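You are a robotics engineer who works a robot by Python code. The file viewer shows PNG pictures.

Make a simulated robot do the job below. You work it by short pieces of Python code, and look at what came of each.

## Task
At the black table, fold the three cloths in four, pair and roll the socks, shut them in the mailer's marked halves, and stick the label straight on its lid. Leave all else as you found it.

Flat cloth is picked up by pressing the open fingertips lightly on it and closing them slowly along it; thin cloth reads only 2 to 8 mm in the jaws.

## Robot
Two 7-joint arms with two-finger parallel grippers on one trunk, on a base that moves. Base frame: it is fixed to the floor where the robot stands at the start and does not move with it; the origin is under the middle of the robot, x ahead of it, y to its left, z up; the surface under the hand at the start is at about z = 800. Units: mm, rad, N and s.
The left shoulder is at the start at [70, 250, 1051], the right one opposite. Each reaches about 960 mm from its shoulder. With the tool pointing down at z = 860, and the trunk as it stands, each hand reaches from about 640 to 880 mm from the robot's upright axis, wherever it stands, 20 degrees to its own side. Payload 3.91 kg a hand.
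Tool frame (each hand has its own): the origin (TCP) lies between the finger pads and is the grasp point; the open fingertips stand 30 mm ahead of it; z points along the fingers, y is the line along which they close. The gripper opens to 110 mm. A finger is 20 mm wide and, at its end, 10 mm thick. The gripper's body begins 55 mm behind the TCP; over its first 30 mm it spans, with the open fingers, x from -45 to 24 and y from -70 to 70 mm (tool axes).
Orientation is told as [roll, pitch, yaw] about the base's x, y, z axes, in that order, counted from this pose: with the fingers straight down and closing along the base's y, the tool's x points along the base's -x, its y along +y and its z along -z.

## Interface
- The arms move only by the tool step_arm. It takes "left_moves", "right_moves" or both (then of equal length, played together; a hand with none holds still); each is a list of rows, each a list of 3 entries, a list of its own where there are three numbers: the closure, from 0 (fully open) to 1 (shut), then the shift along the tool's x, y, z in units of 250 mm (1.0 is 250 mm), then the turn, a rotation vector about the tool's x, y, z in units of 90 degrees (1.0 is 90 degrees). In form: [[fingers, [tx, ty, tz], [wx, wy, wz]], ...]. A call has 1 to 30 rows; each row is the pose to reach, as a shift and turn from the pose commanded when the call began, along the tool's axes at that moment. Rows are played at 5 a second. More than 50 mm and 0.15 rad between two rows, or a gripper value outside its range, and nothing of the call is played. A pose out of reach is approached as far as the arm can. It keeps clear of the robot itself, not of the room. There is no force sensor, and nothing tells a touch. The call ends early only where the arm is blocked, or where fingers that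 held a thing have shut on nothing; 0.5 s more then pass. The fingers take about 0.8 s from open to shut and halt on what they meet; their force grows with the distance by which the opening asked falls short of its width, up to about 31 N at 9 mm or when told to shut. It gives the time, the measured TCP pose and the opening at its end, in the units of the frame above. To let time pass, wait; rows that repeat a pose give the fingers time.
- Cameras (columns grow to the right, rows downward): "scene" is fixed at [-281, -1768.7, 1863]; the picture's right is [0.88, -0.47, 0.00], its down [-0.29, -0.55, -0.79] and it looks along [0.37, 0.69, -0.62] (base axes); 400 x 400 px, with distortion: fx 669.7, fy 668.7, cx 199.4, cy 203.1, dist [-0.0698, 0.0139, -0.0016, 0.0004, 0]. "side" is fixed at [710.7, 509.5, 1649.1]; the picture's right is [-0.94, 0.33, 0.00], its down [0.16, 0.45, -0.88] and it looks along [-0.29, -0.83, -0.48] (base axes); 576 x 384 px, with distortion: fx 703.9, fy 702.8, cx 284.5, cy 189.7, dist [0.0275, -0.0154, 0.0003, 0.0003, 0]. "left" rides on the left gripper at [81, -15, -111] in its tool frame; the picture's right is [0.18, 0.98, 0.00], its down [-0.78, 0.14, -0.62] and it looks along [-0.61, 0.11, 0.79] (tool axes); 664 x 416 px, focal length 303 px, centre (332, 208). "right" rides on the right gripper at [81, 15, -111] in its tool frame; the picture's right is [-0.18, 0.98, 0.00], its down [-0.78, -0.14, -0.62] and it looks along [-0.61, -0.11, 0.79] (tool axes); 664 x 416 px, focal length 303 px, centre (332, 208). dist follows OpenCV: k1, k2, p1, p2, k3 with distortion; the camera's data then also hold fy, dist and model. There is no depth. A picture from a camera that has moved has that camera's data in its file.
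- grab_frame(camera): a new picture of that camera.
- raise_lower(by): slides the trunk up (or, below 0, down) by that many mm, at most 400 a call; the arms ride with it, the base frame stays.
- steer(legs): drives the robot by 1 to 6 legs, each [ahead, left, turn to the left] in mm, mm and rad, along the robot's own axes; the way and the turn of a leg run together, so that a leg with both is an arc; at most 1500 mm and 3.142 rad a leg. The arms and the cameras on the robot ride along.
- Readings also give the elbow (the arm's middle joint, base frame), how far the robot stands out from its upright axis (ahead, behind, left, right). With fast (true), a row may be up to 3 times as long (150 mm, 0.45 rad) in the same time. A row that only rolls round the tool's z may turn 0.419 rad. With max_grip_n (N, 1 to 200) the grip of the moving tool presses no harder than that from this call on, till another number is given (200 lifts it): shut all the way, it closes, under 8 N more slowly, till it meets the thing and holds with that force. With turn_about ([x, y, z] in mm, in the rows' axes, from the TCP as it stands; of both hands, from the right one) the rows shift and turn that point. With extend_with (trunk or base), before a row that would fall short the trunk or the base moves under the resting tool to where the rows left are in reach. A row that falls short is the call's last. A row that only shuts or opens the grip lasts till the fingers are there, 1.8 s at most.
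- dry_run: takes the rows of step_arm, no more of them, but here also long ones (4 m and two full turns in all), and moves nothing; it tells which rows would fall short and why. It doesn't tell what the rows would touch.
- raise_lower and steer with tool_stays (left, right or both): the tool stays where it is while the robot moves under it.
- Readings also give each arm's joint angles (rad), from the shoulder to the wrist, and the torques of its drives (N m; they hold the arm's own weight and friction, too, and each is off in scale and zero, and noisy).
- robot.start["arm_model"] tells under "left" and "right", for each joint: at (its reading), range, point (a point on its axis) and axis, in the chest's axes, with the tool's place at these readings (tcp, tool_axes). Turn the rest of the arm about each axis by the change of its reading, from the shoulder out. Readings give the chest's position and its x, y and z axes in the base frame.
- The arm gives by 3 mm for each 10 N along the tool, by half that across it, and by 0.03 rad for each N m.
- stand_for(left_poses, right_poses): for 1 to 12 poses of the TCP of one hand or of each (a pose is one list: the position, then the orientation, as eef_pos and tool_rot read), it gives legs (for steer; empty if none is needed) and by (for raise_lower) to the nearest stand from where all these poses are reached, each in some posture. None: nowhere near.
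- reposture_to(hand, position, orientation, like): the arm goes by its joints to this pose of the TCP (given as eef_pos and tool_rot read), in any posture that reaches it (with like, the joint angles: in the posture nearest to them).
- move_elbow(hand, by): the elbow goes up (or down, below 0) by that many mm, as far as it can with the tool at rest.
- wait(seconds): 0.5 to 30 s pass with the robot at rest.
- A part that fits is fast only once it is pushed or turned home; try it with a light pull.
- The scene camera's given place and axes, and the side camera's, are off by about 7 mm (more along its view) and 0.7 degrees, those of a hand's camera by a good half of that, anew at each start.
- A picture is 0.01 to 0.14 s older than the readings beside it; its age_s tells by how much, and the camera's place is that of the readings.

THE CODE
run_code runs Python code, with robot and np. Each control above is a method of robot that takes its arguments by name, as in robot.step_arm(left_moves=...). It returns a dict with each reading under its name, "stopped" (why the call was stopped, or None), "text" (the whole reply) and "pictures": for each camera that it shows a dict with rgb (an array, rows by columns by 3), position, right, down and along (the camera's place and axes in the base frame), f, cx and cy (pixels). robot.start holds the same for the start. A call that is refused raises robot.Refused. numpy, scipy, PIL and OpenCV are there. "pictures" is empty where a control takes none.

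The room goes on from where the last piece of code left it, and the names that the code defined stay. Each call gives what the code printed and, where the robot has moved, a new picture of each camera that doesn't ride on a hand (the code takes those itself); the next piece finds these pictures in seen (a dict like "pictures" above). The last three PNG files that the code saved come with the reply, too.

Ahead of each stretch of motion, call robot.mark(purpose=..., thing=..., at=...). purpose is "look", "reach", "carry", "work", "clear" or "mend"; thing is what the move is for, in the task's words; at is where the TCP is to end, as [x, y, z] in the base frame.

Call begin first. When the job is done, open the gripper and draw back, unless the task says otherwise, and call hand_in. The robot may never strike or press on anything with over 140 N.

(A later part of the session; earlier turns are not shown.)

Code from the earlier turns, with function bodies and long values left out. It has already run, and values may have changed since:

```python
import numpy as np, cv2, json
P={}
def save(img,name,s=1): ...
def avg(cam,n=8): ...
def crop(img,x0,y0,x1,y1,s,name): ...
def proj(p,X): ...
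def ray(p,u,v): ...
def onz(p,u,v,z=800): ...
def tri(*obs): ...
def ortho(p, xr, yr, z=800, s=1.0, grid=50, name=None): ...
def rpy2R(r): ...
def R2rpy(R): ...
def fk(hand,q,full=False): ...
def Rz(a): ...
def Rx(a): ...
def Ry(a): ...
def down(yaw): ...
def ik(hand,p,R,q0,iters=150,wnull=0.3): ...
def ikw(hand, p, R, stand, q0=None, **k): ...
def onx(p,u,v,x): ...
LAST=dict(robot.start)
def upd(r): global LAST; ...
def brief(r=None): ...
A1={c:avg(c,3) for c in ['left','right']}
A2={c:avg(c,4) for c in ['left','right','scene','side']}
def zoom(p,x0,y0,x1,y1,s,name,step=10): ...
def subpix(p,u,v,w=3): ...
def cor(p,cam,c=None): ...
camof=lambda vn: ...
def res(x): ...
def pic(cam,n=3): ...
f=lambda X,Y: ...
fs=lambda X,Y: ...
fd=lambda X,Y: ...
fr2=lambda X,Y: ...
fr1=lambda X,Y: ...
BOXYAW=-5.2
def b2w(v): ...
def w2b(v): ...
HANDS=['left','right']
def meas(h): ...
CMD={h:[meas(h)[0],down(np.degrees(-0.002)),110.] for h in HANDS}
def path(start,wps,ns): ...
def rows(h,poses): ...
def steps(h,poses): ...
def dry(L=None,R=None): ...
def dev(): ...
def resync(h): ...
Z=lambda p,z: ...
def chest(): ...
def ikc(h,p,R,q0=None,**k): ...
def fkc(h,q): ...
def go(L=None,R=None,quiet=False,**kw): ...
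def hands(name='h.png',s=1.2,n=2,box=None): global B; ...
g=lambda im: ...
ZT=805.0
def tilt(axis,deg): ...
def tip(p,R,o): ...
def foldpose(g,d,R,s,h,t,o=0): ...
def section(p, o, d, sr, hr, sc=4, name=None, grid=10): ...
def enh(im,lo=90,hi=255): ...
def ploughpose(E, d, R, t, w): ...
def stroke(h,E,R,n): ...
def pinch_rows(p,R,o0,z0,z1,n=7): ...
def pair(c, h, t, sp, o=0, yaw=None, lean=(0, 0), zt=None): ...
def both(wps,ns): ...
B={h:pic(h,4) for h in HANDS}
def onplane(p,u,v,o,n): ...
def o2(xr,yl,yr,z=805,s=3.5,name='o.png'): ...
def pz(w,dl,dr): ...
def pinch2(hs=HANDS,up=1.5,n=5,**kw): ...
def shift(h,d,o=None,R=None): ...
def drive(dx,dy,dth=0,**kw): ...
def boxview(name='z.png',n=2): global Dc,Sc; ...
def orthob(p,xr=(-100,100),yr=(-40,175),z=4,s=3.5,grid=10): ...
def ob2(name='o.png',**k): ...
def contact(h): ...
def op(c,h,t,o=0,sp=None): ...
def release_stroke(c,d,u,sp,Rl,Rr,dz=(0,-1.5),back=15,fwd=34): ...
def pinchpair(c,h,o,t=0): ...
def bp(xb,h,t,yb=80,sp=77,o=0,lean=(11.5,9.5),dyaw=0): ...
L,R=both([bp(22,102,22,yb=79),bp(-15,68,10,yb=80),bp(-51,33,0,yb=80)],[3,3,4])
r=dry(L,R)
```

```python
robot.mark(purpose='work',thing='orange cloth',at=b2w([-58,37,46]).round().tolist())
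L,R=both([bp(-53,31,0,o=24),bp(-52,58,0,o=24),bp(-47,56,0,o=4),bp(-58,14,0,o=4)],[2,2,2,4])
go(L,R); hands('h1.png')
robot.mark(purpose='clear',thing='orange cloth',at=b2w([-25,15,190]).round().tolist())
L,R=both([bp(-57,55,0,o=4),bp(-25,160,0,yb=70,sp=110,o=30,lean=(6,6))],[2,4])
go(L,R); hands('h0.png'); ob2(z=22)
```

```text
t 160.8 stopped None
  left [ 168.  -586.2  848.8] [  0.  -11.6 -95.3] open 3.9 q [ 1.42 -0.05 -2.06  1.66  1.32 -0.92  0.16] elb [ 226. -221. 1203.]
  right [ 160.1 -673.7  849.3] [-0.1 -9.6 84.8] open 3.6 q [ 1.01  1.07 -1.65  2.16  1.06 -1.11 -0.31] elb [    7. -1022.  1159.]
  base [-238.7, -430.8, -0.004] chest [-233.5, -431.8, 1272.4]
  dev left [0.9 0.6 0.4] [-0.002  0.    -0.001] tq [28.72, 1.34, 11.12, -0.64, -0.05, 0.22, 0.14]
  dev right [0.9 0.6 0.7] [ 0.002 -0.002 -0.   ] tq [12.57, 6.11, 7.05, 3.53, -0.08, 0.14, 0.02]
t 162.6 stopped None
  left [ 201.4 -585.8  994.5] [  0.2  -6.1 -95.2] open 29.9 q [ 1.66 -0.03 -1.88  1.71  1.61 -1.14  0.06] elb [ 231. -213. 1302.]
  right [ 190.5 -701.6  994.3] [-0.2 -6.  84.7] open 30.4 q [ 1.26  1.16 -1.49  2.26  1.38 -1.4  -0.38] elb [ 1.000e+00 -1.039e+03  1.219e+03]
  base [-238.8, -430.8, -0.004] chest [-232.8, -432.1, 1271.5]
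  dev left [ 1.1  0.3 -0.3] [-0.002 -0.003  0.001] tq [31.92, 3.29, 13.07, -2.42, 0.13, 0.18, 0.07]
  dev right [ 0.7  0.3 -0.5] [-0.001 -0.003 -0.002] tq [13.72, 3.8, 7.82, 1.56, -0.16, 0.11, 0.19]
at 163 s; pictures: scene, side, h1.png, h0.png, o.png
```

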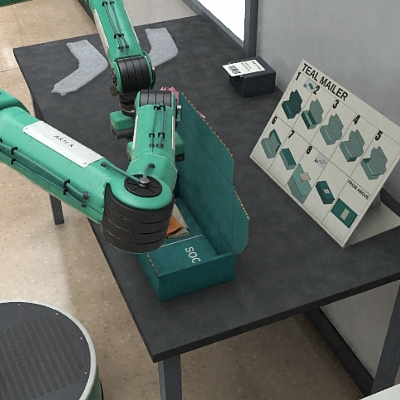

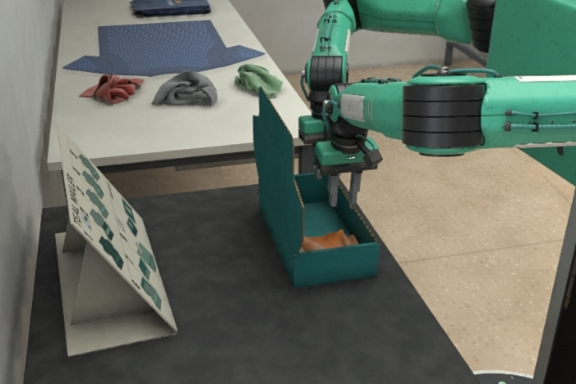

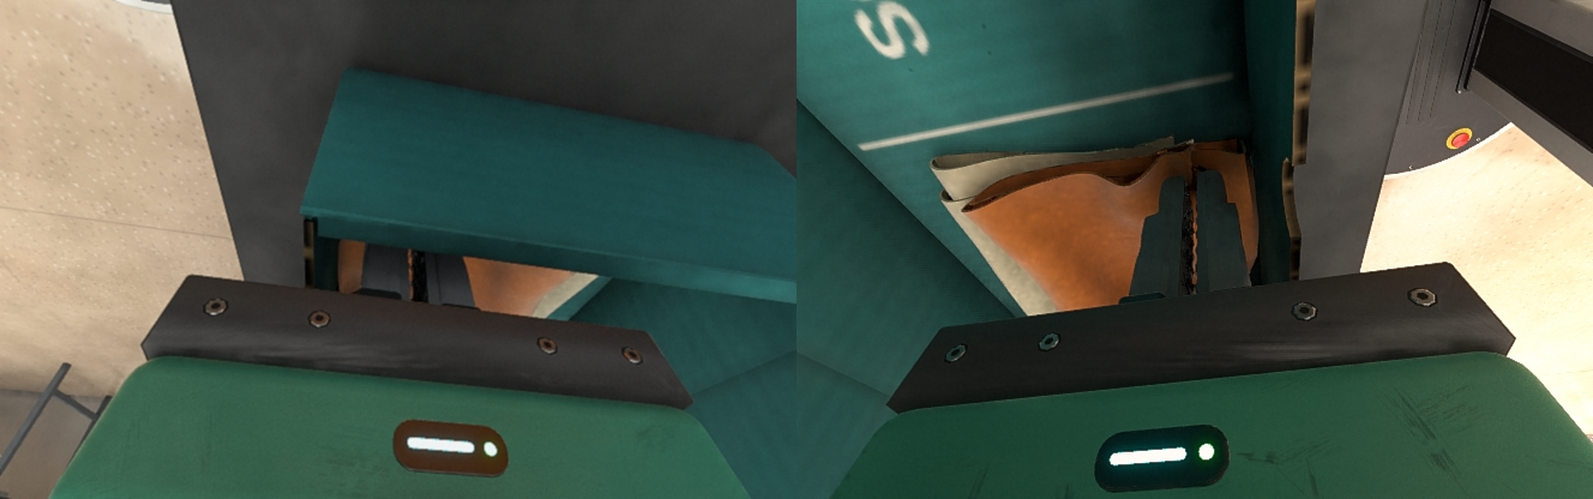

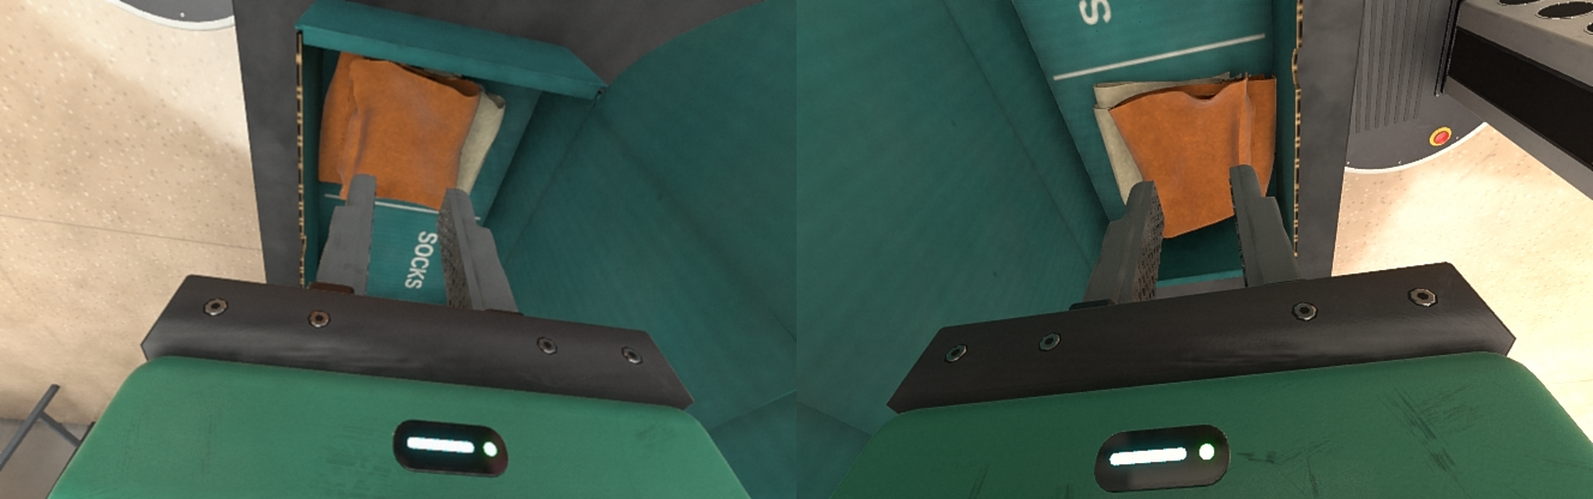

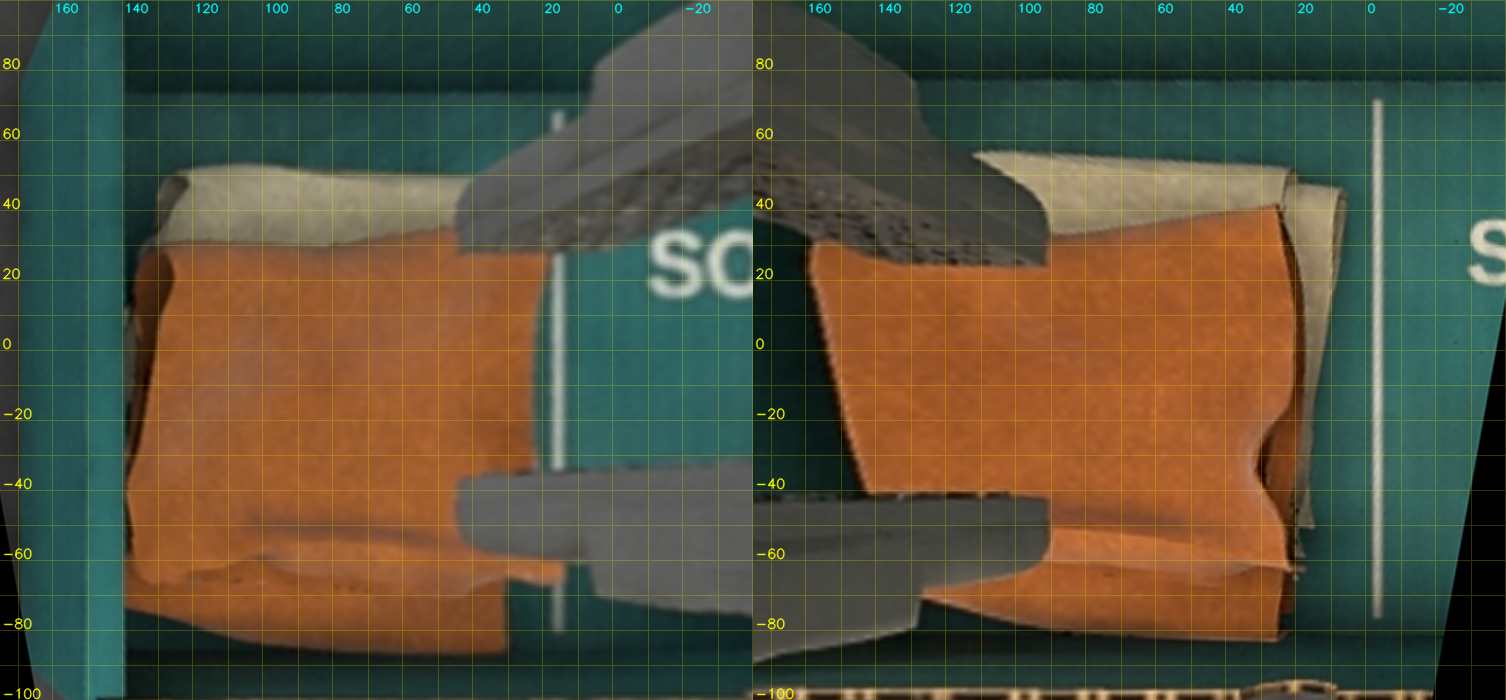

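```python
robot.mark(purpose='reach',thing='pink cloth',at=[480,-260,960])
def drive_legs(legs,**kw):
    th=LAST['robot x, y, heading'][2]; out=[]
    for dx,dy,dth in legs:
        v=Rz(-np.degrees(th))@[dx,dy,0]; out.append([float(v[0]),float(v[1]),float(dth)]); th+=dth
    r=upd(robot.steer(legs=out,**kw))
    if r['stopped']: print('!!!',r['text'])
    for h in HANDS: resync(h)
    brief(); return r
drive_legs([(5,235,0),(70,95,0)])
L=path(CMD['left'],[([470,-60,955],down(-95),30)],[8]); R=path(CMD['right'],[([470,-265,955],down(85),30)],[8])
r=dry(L,R)
if 'every row' in r['text']:
    go(L,R); hands('h0.png',n=5); o2((390,600),(-280,-40),(-280,-40),z=810,s=3.3)
```

```text
t 165.8 stopped None
  left [ 277.4 -255.4  994.8] [  0.2  -6.1 -95.4] open 29.9 q [ 1.66 -0.03 -1.88  1.71  1.61 -1.14  0.07] elb [ 309.  117. 1303.]
  right [ 266.8 -371.   994.5] [-0.3 -6.  84.6] open 30.4 q [ 1.26  1.16 -1.49  2.26  1.38 -1.39 -0.38] elb [  76. -708. 1219.]
  base [-159.1, -97.6, -0.009] chest [-156.3, -100.8, 1271.6]
L 8 (np.float64(34.7), np.float64(0.013))
R 8 (np.float64(29.1), np.float64(0.013))
every row is in reach
t 168.0 stopped None
  left [469.2 -58.8 955.1] [  0.1  -0.1 -95. ] open 29.9 q [ 1.63  0.29 -1.98  1.45  1.68 -1.18 -0.52] elb [ 300.  245. 1285.]
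  right [ 469.9 -265.   955. ] [ 0.1 -0.1 84.9] open 30.4 q [ 1.32  0.59 -1.52  1.56  1.36 -1.47 -0.52] elb [ 240. -556. 1187.]
  base [-159.2, -97.8, -0.009] chest [-155.3, -99.8, 1271.3]
  dev left [-0.8  1.2  0.1] [-0.002 -0.002  0.   ] tq [37.6, 2.59, 12.05, -3.05, -0.02, 0.1, 0.15]
  dev right [-0.1  0.   0. ] [ 0.002  0.002 -0.002] tq [23.55, 1.44, 9.6, 1.15, -0.17, -0.02, 0.13]
at 168 s; pictures: scene, side, h0.png, o.png
```

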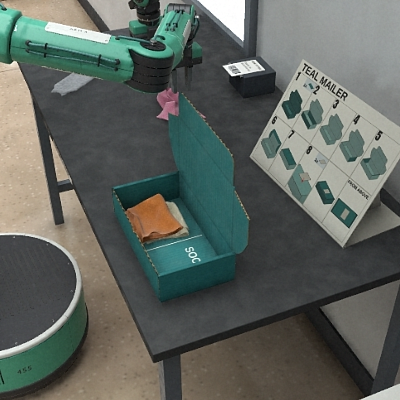

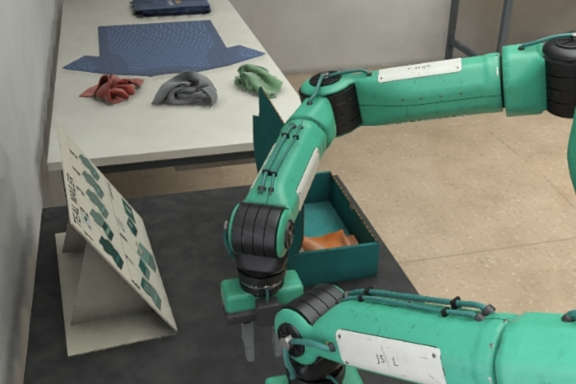

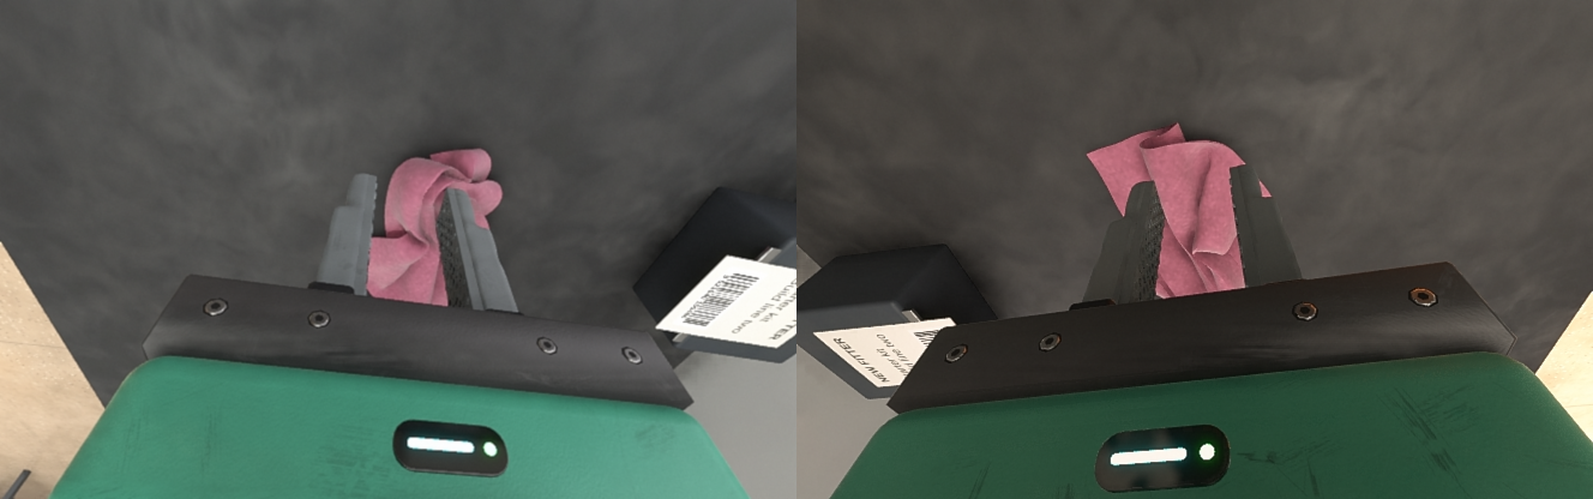

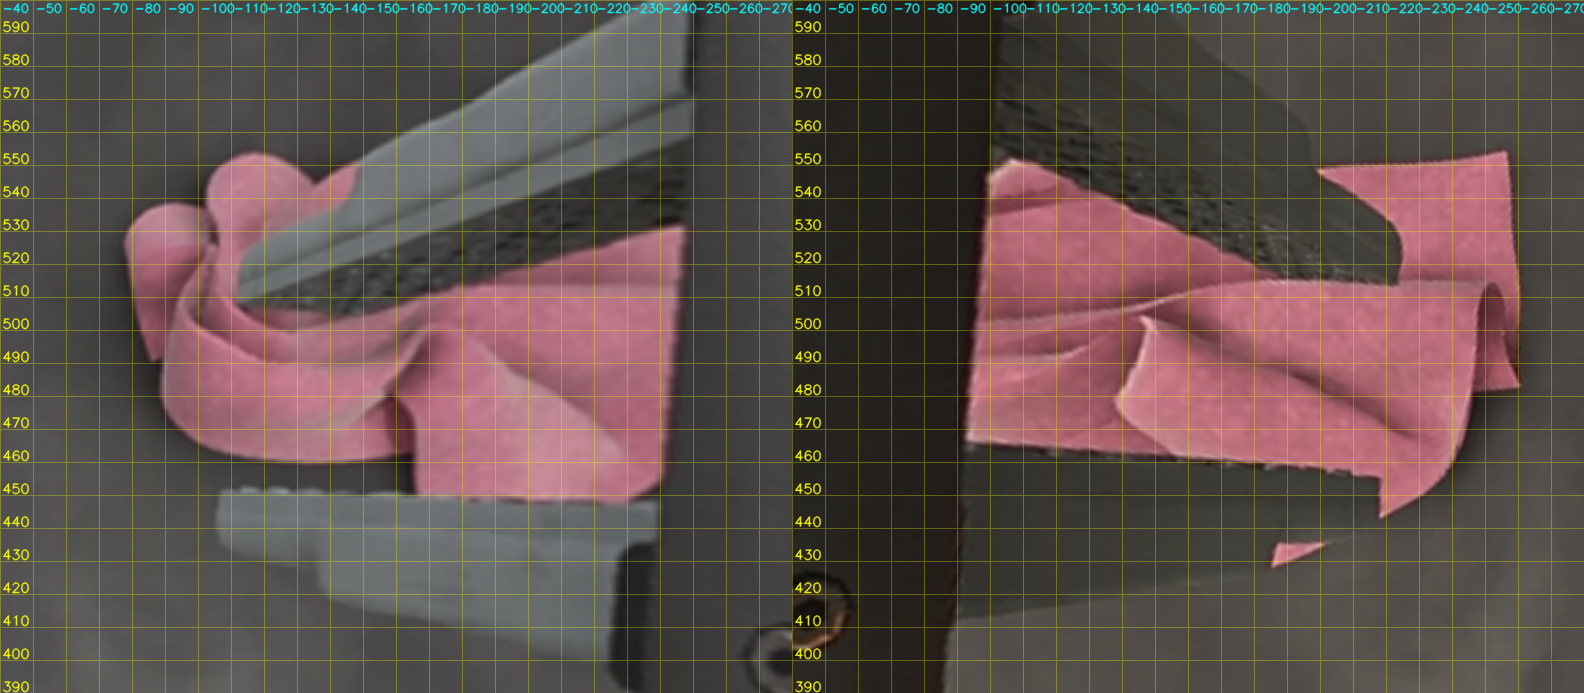

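```python
p=pic('right',8)
def enh2(im): 
    g=im.astype(float); return np.clip((g-60)*1.45,0,255).astype(np.uint8)
a=cv2.resize(enh2(p['rgb'][90:260,225:415]),None,fx=5,fy=5,interpolation=cv2.INTER_CUBIC)
b=cv2.resize(enh2(P['right']['rgb'][70:240,500:664]),None,fx=5,fy=5,interpolation=cv2.INTER_CUBIC)
save(np.hstack([a,b]),'z.png')
a=cv2.resize(enh2(A1['right']['rgb'][40:140,440:590]),None,fx=6,fy=6,interpolation=cv2.INTER_CUBIC)
b=cv2.resize(enh2(A2['left']['rgb'][95:195,305:435]),None,fx=6,fy=6,interpolation=cv2.INTER_CUBIC)
save(np.hstack([a,b]),'z2.png')
```

```text
at 168 s; pictures: z.png, z2.png
```

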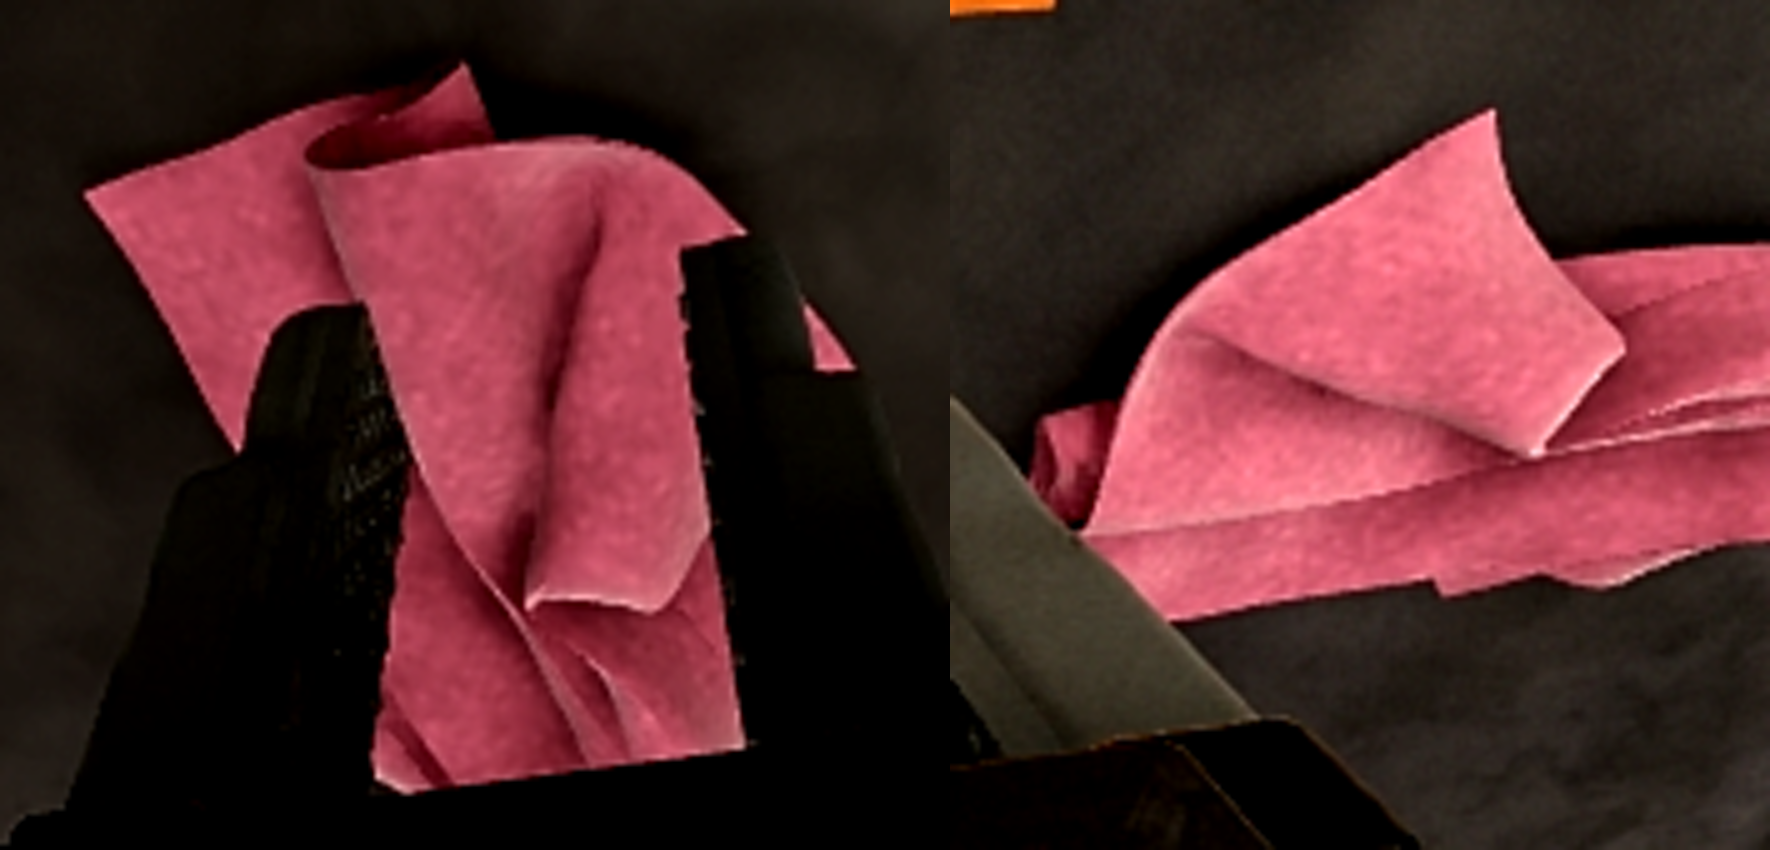

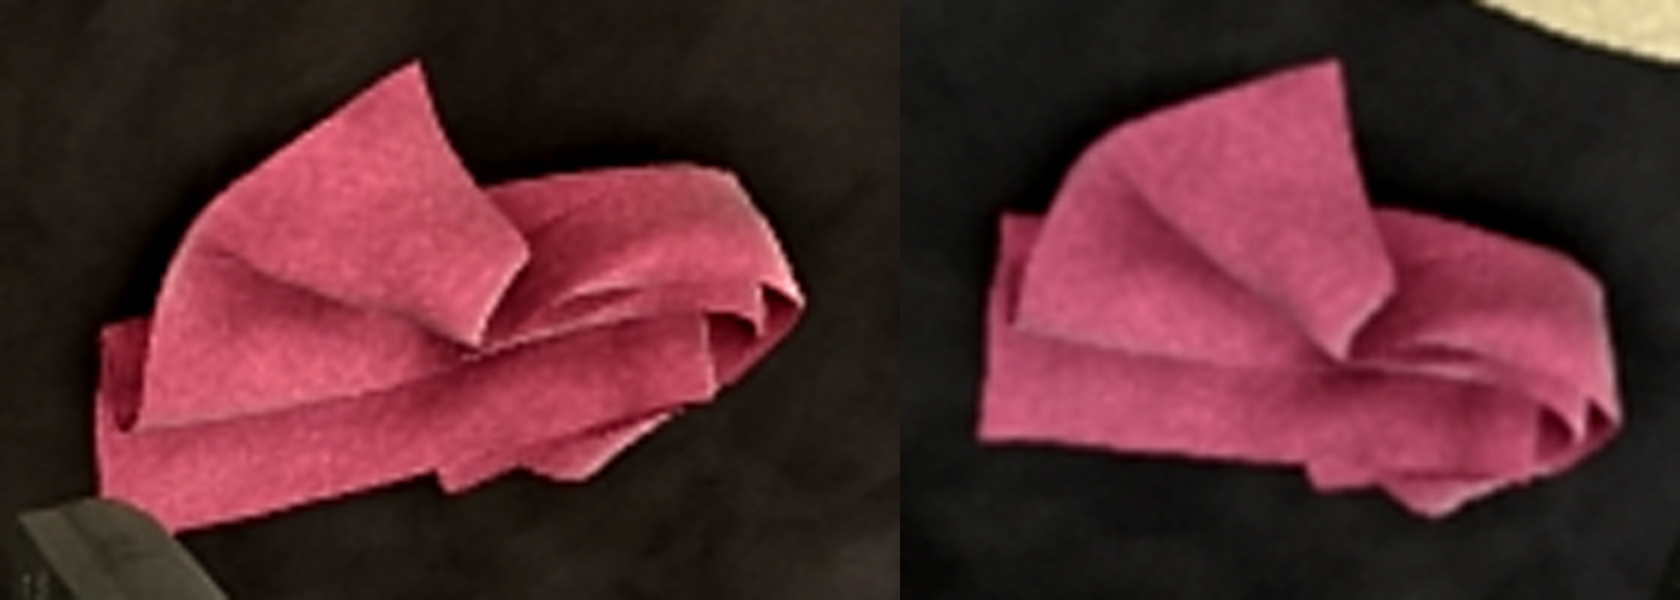

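```python
gb=np.array([444,-188,0.]); ga=np.array([538,-246,0.])
def hp(g,h,yaw,lean=0,t=0,o=30,side='left'):
    # yaw: direction from the edge into the cloth; lean: outward (camera side); t>0: outer finger lower
    e1=Rz(yaw)@[1,0,0]; e2=Rz(yaw)@[0,1,0]
    Rm=tilt(e2,-t)@(tilt(e1,-lean)@down(yaw-90) if side=='left' else tilt(e1,lean)@down(yaw+90))
    return tip(Z(g,ZT+h),Rm,o)
robot.mark(purpose='reach',thing='pink cloth',at=[541,-246,834])
L=path(CMD['left'],[hp(gb+[-25,45,0],105,10,2,o=28),hp(gb,50,32,5,o=26)],[7,6]); R=path(CMD['right'],[hp(ga+[10,-25,0],100,46,8,side='right'),hp(ga,50,91,13,side='right')],[7,6])
r=dry(L,R)
r2=dry(L+[hp(gb,0,32,5,o=26)],R+[hp(ga,0,91,13,side='right')])
if 'every row' in r['text'] and 'every row' in r2['text']:
    go(L,R); hands('h0.png',n=3); o2((390,600),(-290,-100),(-290,-100),z=804,s=4)
```

```text
L 13 (np.float64(18.7), np.float64(0.065))
R 13 (np.float64(18.3), np.float64(0.132))
every row is in reach
L 14 (np.float64(50.0), np.float64(0.065))
R 14 (np.float64(50.0), np.float64(0.132))
every row is in reach
t 171.2 stopped None
  left [ 443.1 -184.9  884.8] [  0.   -4.8 -57.8] open 27.0 q [ 1.48  0.04 -1.99  1.28  1.58 -1.06  0.27] elb [ 309.  145. 1230.]
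  right [ 545.  -245.5  883.4] [-1.000e-01 -1.300e+01 -1.788e+02] open 30.4 q [ 1.27  0.27 -1.55  0.89  1.51 -1.53 -2.55] elb [ 280. -441. 1158.]
  base [-159.2, -97.8, -0.009] chest [-154.6, -99.4, 1272.4]
  dev left [ 0.5  0.9 -0.1] [0.003 0.002 0.004] tq [36.87, 2.62, 11.74, -2.57, -0.04, 0.3, 0.06]
  dev right [ 0.3  0.4 -0.8] [0.002 0.    0.003] tq [28.3, 0.02, 7.58, 0.21, 0.07, -0.11, 0.17]
at 171 s; pictures: scene, side, h0.png, o.png
```

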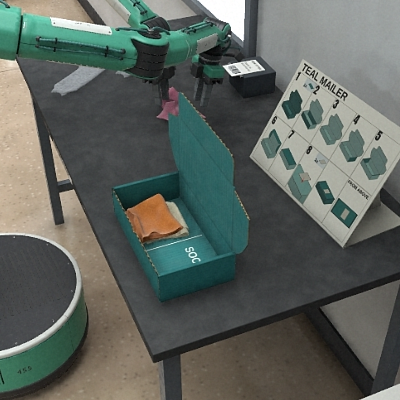

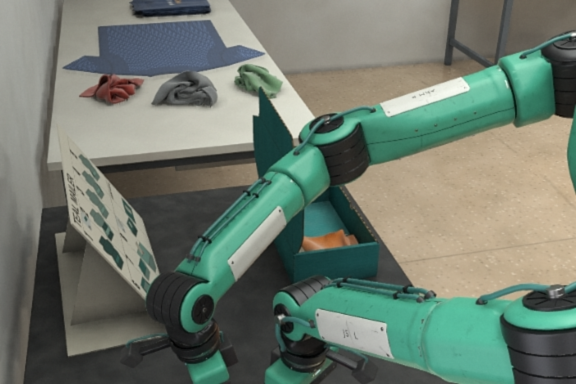

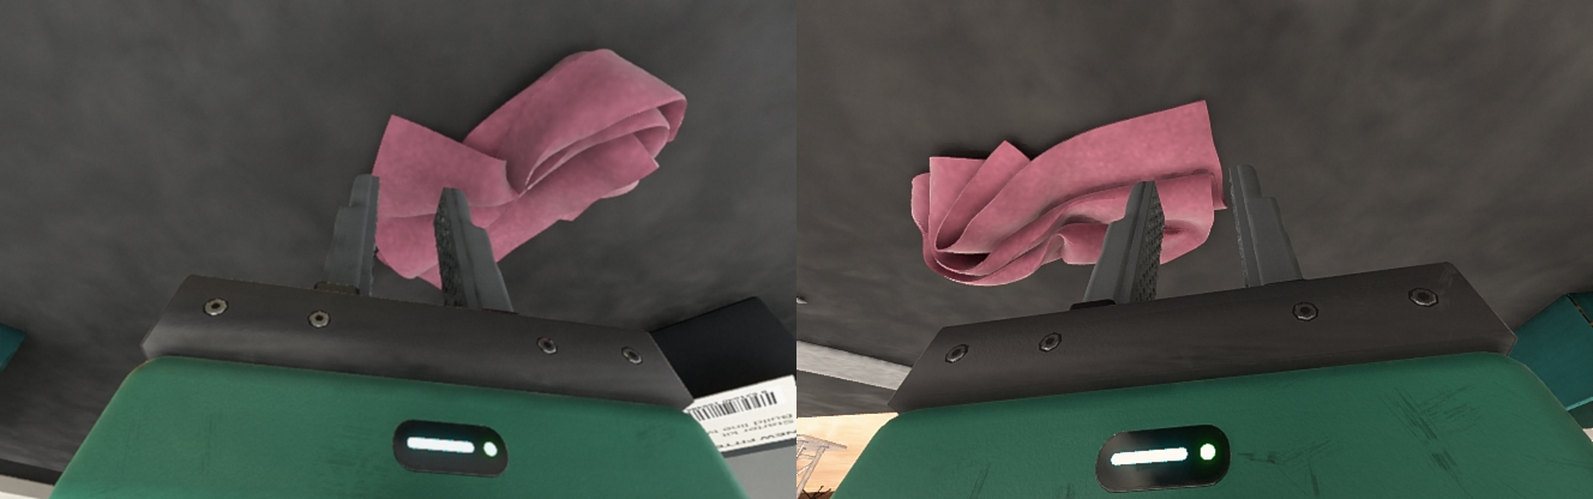

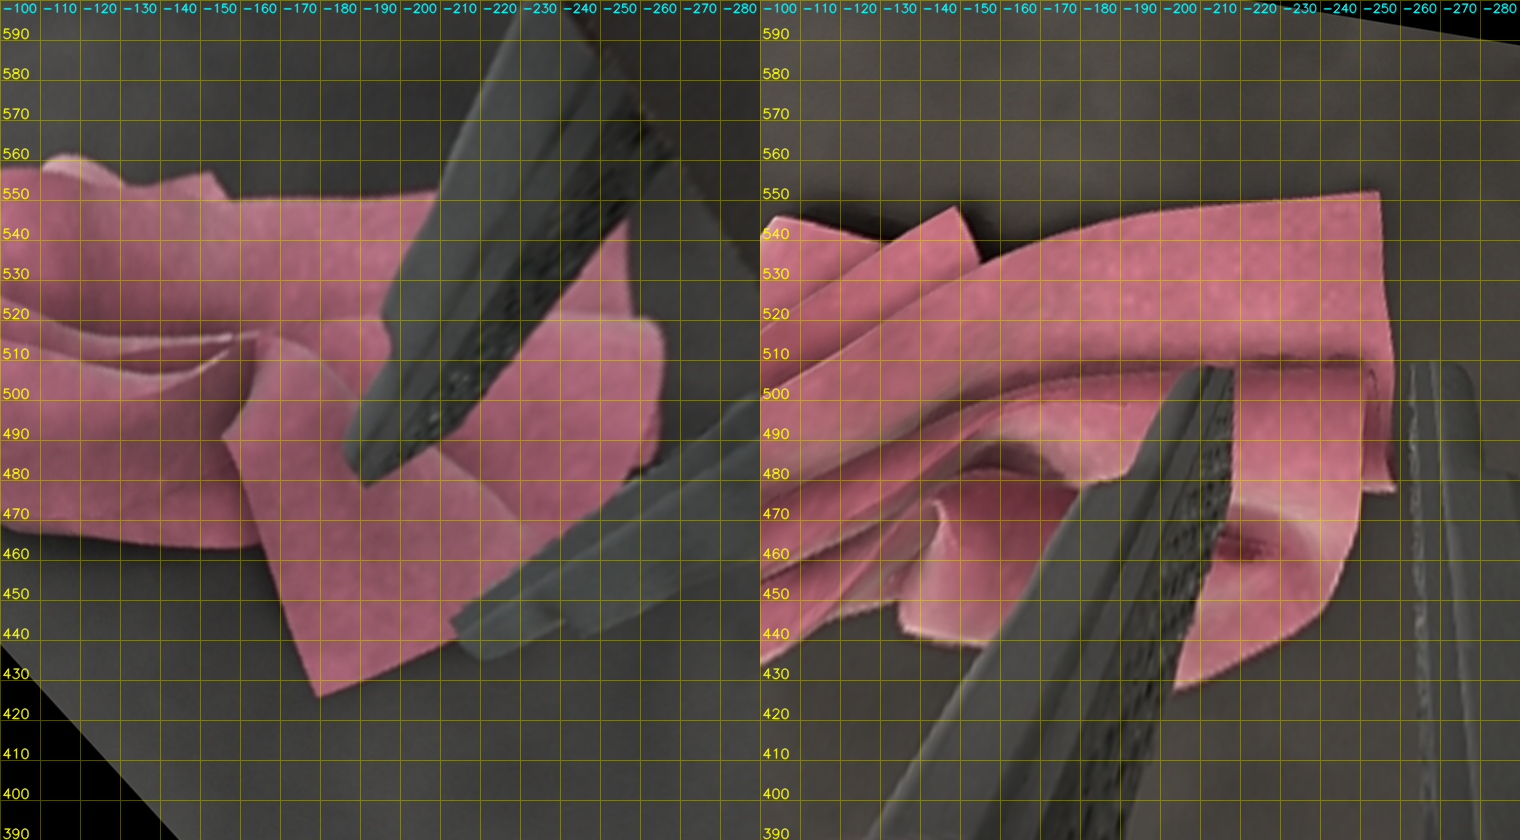

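```python
gb=np.array([442.5,-188,0.]); ga=np.array([535.5,-244.5,0.])
L=path(CMD['left'],[hp(gb,10,24,4,1.5,o=29),hp(gb,-3.5,24,4,1.5,o=29)],[3,2]); R=path(CMD['right'],[hp(ga,12,93,12,1.5,side='right'),hp(ga,-2,93,12,1.5,side='right')],[3,2])
r=dry(L,R)
if 'every row' in r['text']:
    go(L,R); hands('h0.png',s=2.5,box=(180,60,480,260))
    if all(contact(h)>1.5 for h in HANDS):
        robot.mark(purpose='work',thing='pink cloth',at=Z(ga,856).round().tolist())
        pinch2(up=0.5)
        hands('h.png',s=2.5,box=(180,60,480,260))
```

```text
L 5 (np.float64(16.1), np.float64(0.048))
R 5 (np.float64(15.1), np.float64(0.016))
every row is in reach
t 172.6 stopped None
  left [ 441.1 -186.1  835.1] [  1.9  -4.  -66.1] open 30.3 q [ 1.42 -0.01 -2.04  1.2   1.54 -1.01  0.12] elb [ 304.  128. 1201.]
  right [ 542.3 -244.7  835. ] [  -1.8  -12.  -176.8] open 30.6 q [ 1.22  0.25 -1.57  0.82  1.5  -1.44 -2.62] elb [ 275. -430. 1135.]
  base [-159.2, -97.8, -0.009] chest [-156.1, -99.2, 1271.5]
  dev left [0.2 0.3 3.7] [ 0.003 -0.006  0.   ] tq [30.5, 0.88, 8.51, -1.48, 0.26, 0.14, 0.19]
  dev right [0.5 0.2 2.7] [ 0.004 -0.    -0.003] tq [23.62, -0.17, 5.05, -0.01, -0.14, -0.03, 0.09]
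t 175.7 stopped None
  left [ 442.  -185.7  835.4] [  1.6  -4.1 -66.3] open 2.4 q [ 1.41 -0.   -2.04  1.2   1.54 -1.01  0.11] elb [ 304.  129. 1200.]
  right [ 542.8 -244.7  835.4] [  -1.7  -11.8 -176.8] open 2.4 q [ 1.22  0.25 -1.57  0.82  1.5  -1.44 -2.62] elb [ 275. -430. 1135.]
  base [-159.2, -97.8, -0.009] chest [-155.8, -99.2, 1271.2]
  dev left [1.1 0.7 2.9] [-0.    -0.002 -0.003] tq [30.76, 1.44, 8.47, -1.53, 0.26, -0.03, 0.18]
  dev right [1.  0.2 2. ] [ 0.003 -0.003 -0.003] tq [24.64, -0.16, 5.82, -0.07, -0.27, -0.13, 0.13]
at 176 s; pictures: scene, side, h0.png, h.png
```

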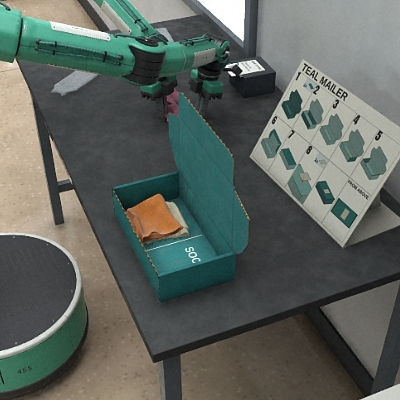

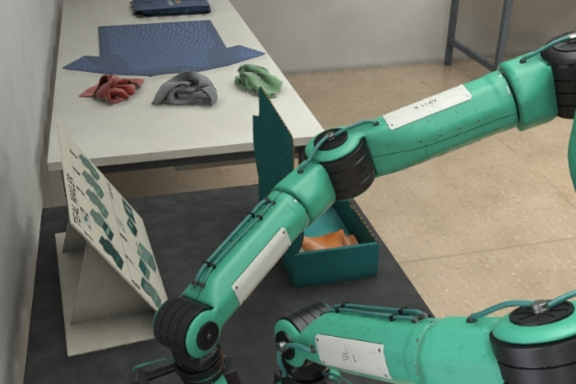

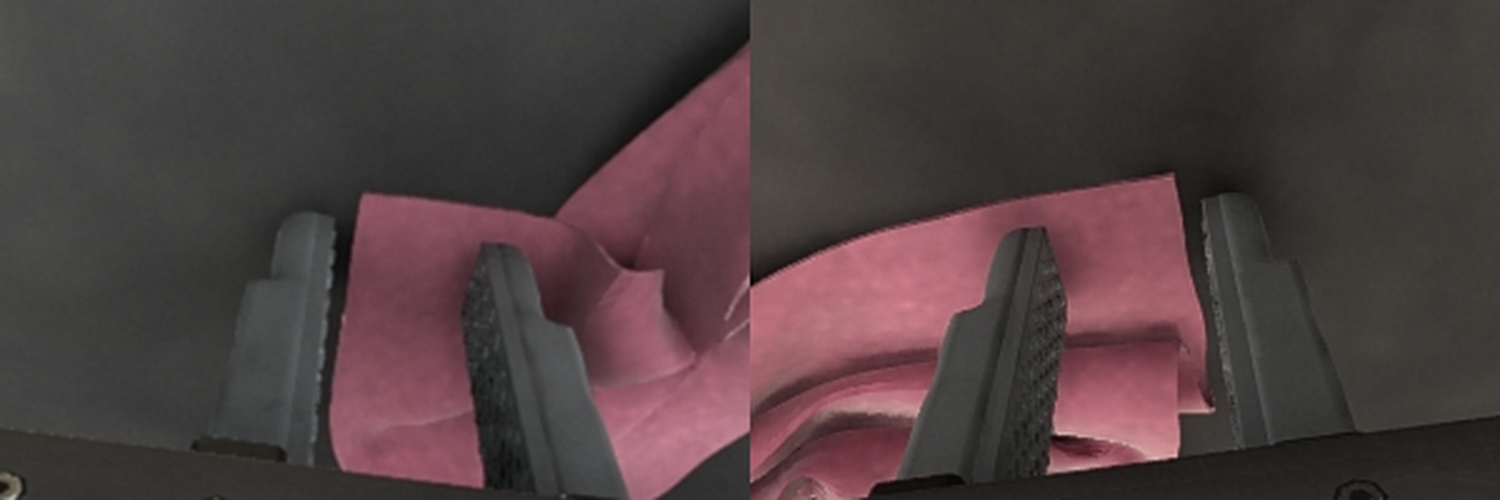

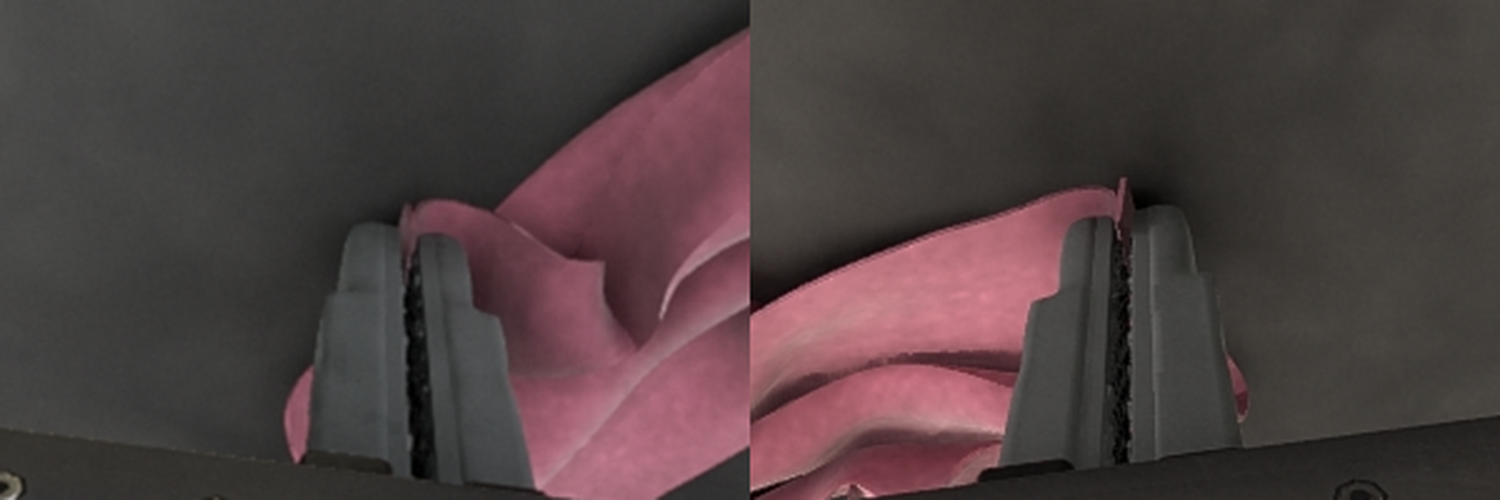

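```python
robot.mark(purpose='work',thing='pink cloth',at=[405,-270,1090])
L=path(CMD['left'],[hp([425,-185],45,40,3,0,o=0),hp([320,-200],170,75,0,0,o=0),pair([295,-270],262,0,215,yaw=88)[0]],[3,7,7])
R=path(CMD['right'],[hp([535,-238],45,92,10,0,o=0,side='right'),hp([505,-225],170,88,3,0,o=0,side='right'),pair([295,-270],262,0,215,yaw=88)[1]],[3,7,7])
print([round(np.linalg.norm(a[0]-b[0])) for a,b in zip(L,R)])
r=dry(L,R)
if 'every row' in r['text']:
    go(L,R); hands('h0.png')
    Sc=pic('scene',1); Dc=pic('side',1)
    save(np.hstack([zoom(Sc,30,0,220,200,4,None),zoom(Dc,260,184,480,384,4,None)]),'z.png')
```

```text
[119, 123, 128, 134, 142, 150, 159, 169, 179, 188, 196, 202, 207, 210, 212, 214, 215]
L 17 (np.float64(26.8), np.float64(0.094))
R 17 (np.float64(25.0), np.float64(0.02))
every row is in reach
t 180.1 stopped None
  left [ 187.1 -266.  1097.2] [-0.3  0.1 -2.2] open 2.4 q [ 1.88 -0.13 -1.74  1.85  1.81 -1.28  1.89] elb [ 287.   78. 1387.]
  right [ 401.9 -274.  1097.6] [ 1.00e-01 -3.00e-01  1.78e+02] open 2.4 q [ 1.52  0.71 -1.46  1.85  1.56 -1.66 -1.98] elb [ 222. -597. 1259.]
  base [-159.2, -97.8, -0.009] chest [-155.8, -100.3, 1271.3]
  dev left [-0.5  0.2  0.2] [-0.005  0.002 -0.003] tq [27.99, 7.44, 12.44, -3.57, 0.09, 0.25, 0.16]
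  dev right [-0.5 -0.2  0.6] [-0.002  0.005 -0.001] tq [22.15, 0.32, 9.93, -0.43, -0.13, -0.13, 0.13]
at 182 s; pictures: scene, side, h0.png, z.png
```

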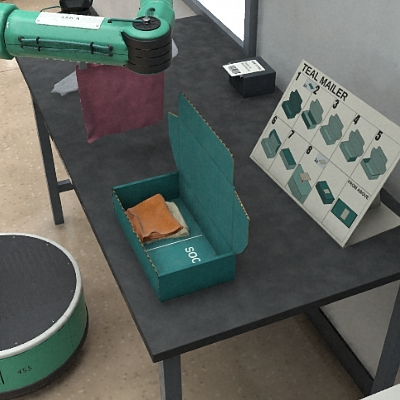

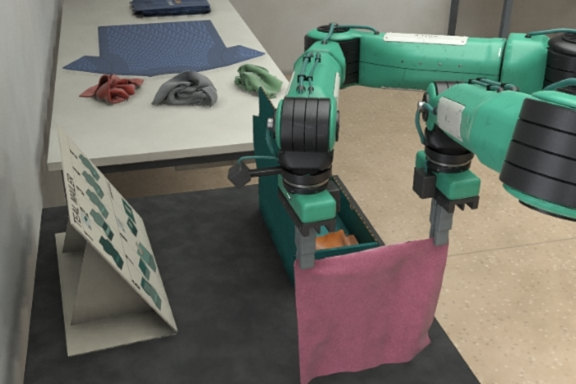

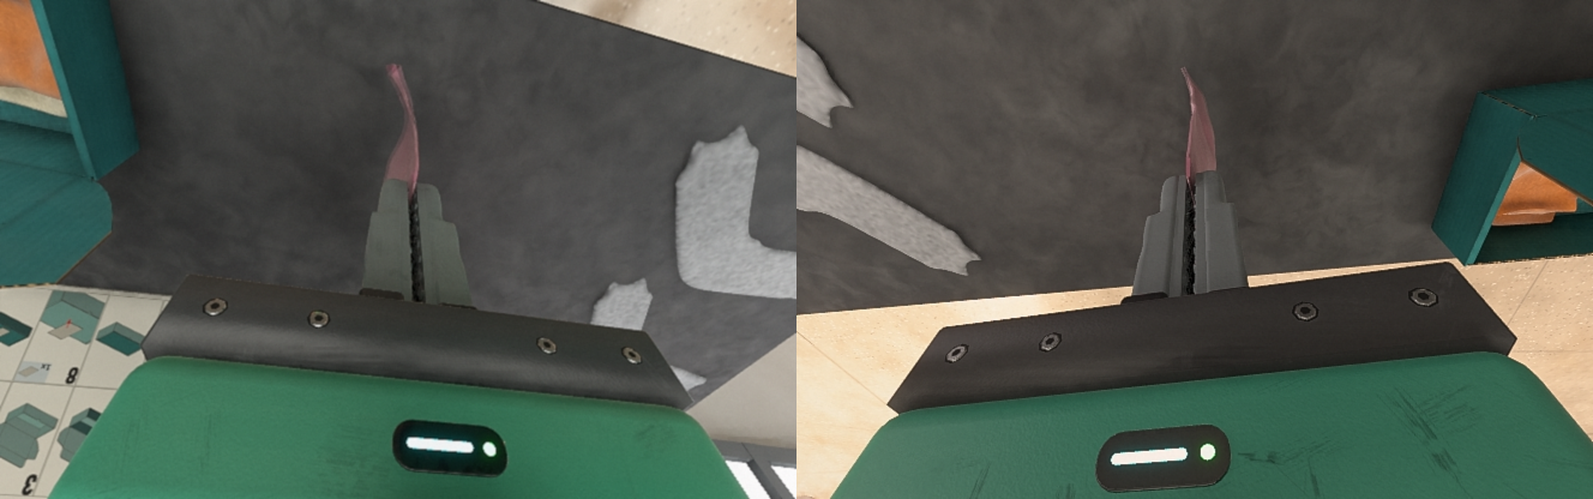

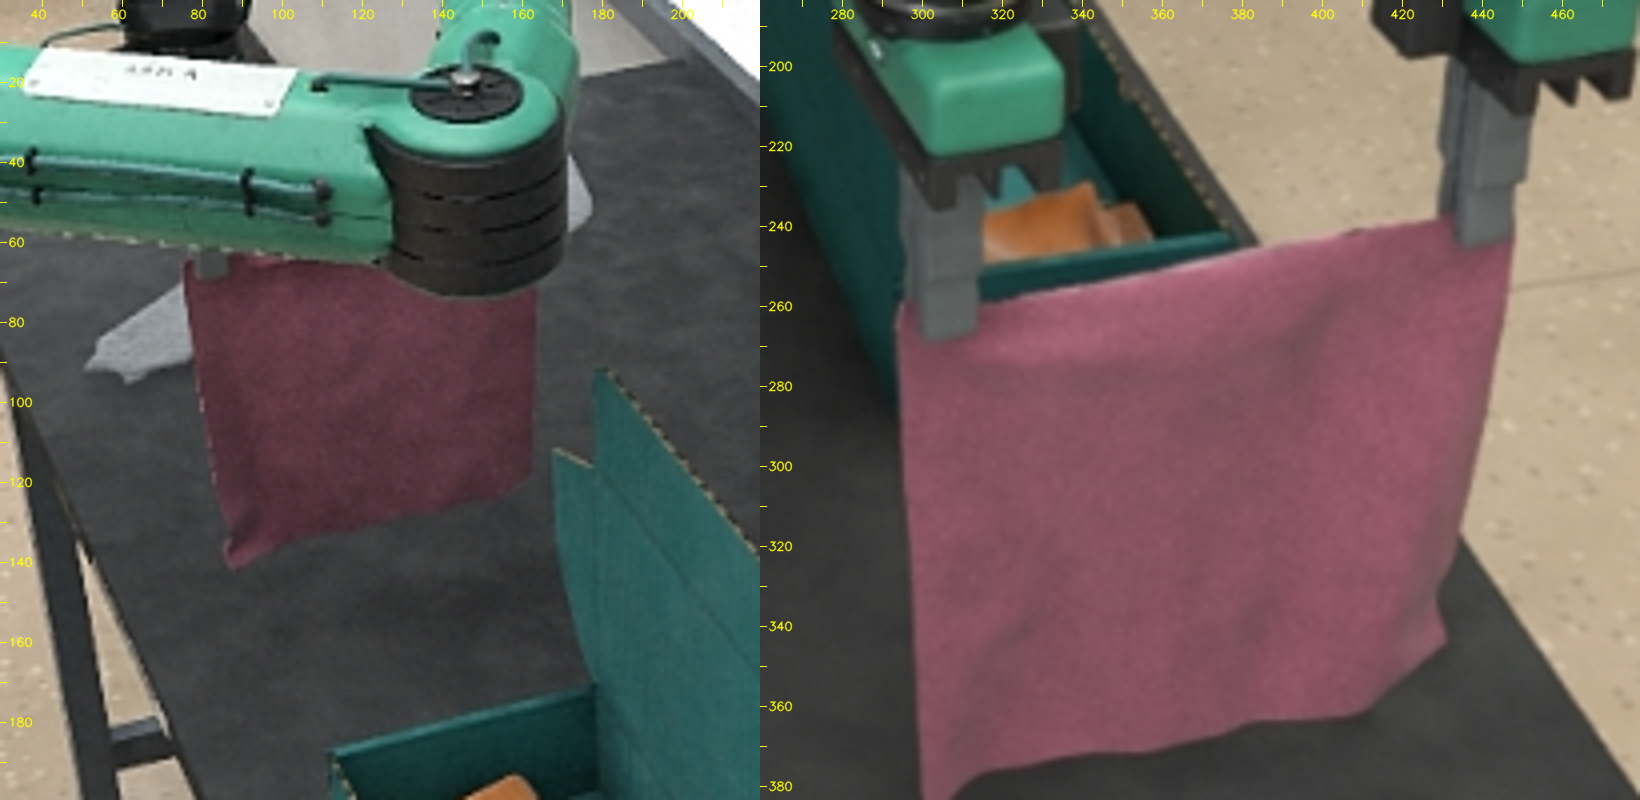

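```python
YK=88; e1=Rz(YK)@[1,0,0]; e2=Rz(YK)@[0,1,0]; c0=np.array([295,-270,0.])
robot.mark(purpose='work',thing='pink cloth',at=[408,-90,945])
L,R=both([pair(c0+8*e1,228,0,216,yaw=YK),pair(c0+55*e1,206,0,216,yaw=YK),pair(c0+120*e1,165,0,216,yaw=YK),pair(c0+185*e1,108,0,216,yaw=YK)],[3,4,4,4])
r=dry(L,R)
def ok2(name='o.png'):
    a=ortho(B['right'],(290,460),(-260,-40),z=805,s=3.6,grid=10); b=ortho(B['left'],(140,310),(-260,-40),z=805,s=3.6,grid=10); save(np.hstack([a,b]),name)
if 'every row' in r['text']:
    go(L,R); hands('h0.png'); ok2()
```

```text
L 15 (np.float64(22.7), np.float64(0.0))
R 15 (np.float64(22.7), np.float64(0.0))
every row is in reach
t 186.0 stopped None
  left [193.6 -80.5 942.9] [-0.3 -0.1 -2.1] open 2.4 q [ 1.73  0.22 -2.14  2.2   1.36 -1.04  1.96] elb [ 302.  219. 1323.]
  right [409.6 -89.  942.4] [-1.000e-01  0.000e+00  1.779e+02] open 2.4 q [ 1.32  0.27 -1.59  1.56  1.32 -1.48 -1.81] elb [ 286. -438. 1174.]
  base [-159.2, -97.8, -0.009] chest [-155.4, -98.6, 1271.3]
  dev left [ 0.1  0.8 -0.1] [-0.005 -0.002 -0.001] tq [27.43, 3.24, 10.28, -0.48, 0.13, 0.34, 0.19]
  dev right [ 0.2 -0.1 -0.6] [ 0.002 -0.    -0.002] tq [24.18, -1.54, 10.11, 0.72, -0.42, -0.04, 0.22]
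at 186 s; pictures: scene, side, h0.png, o.png
```

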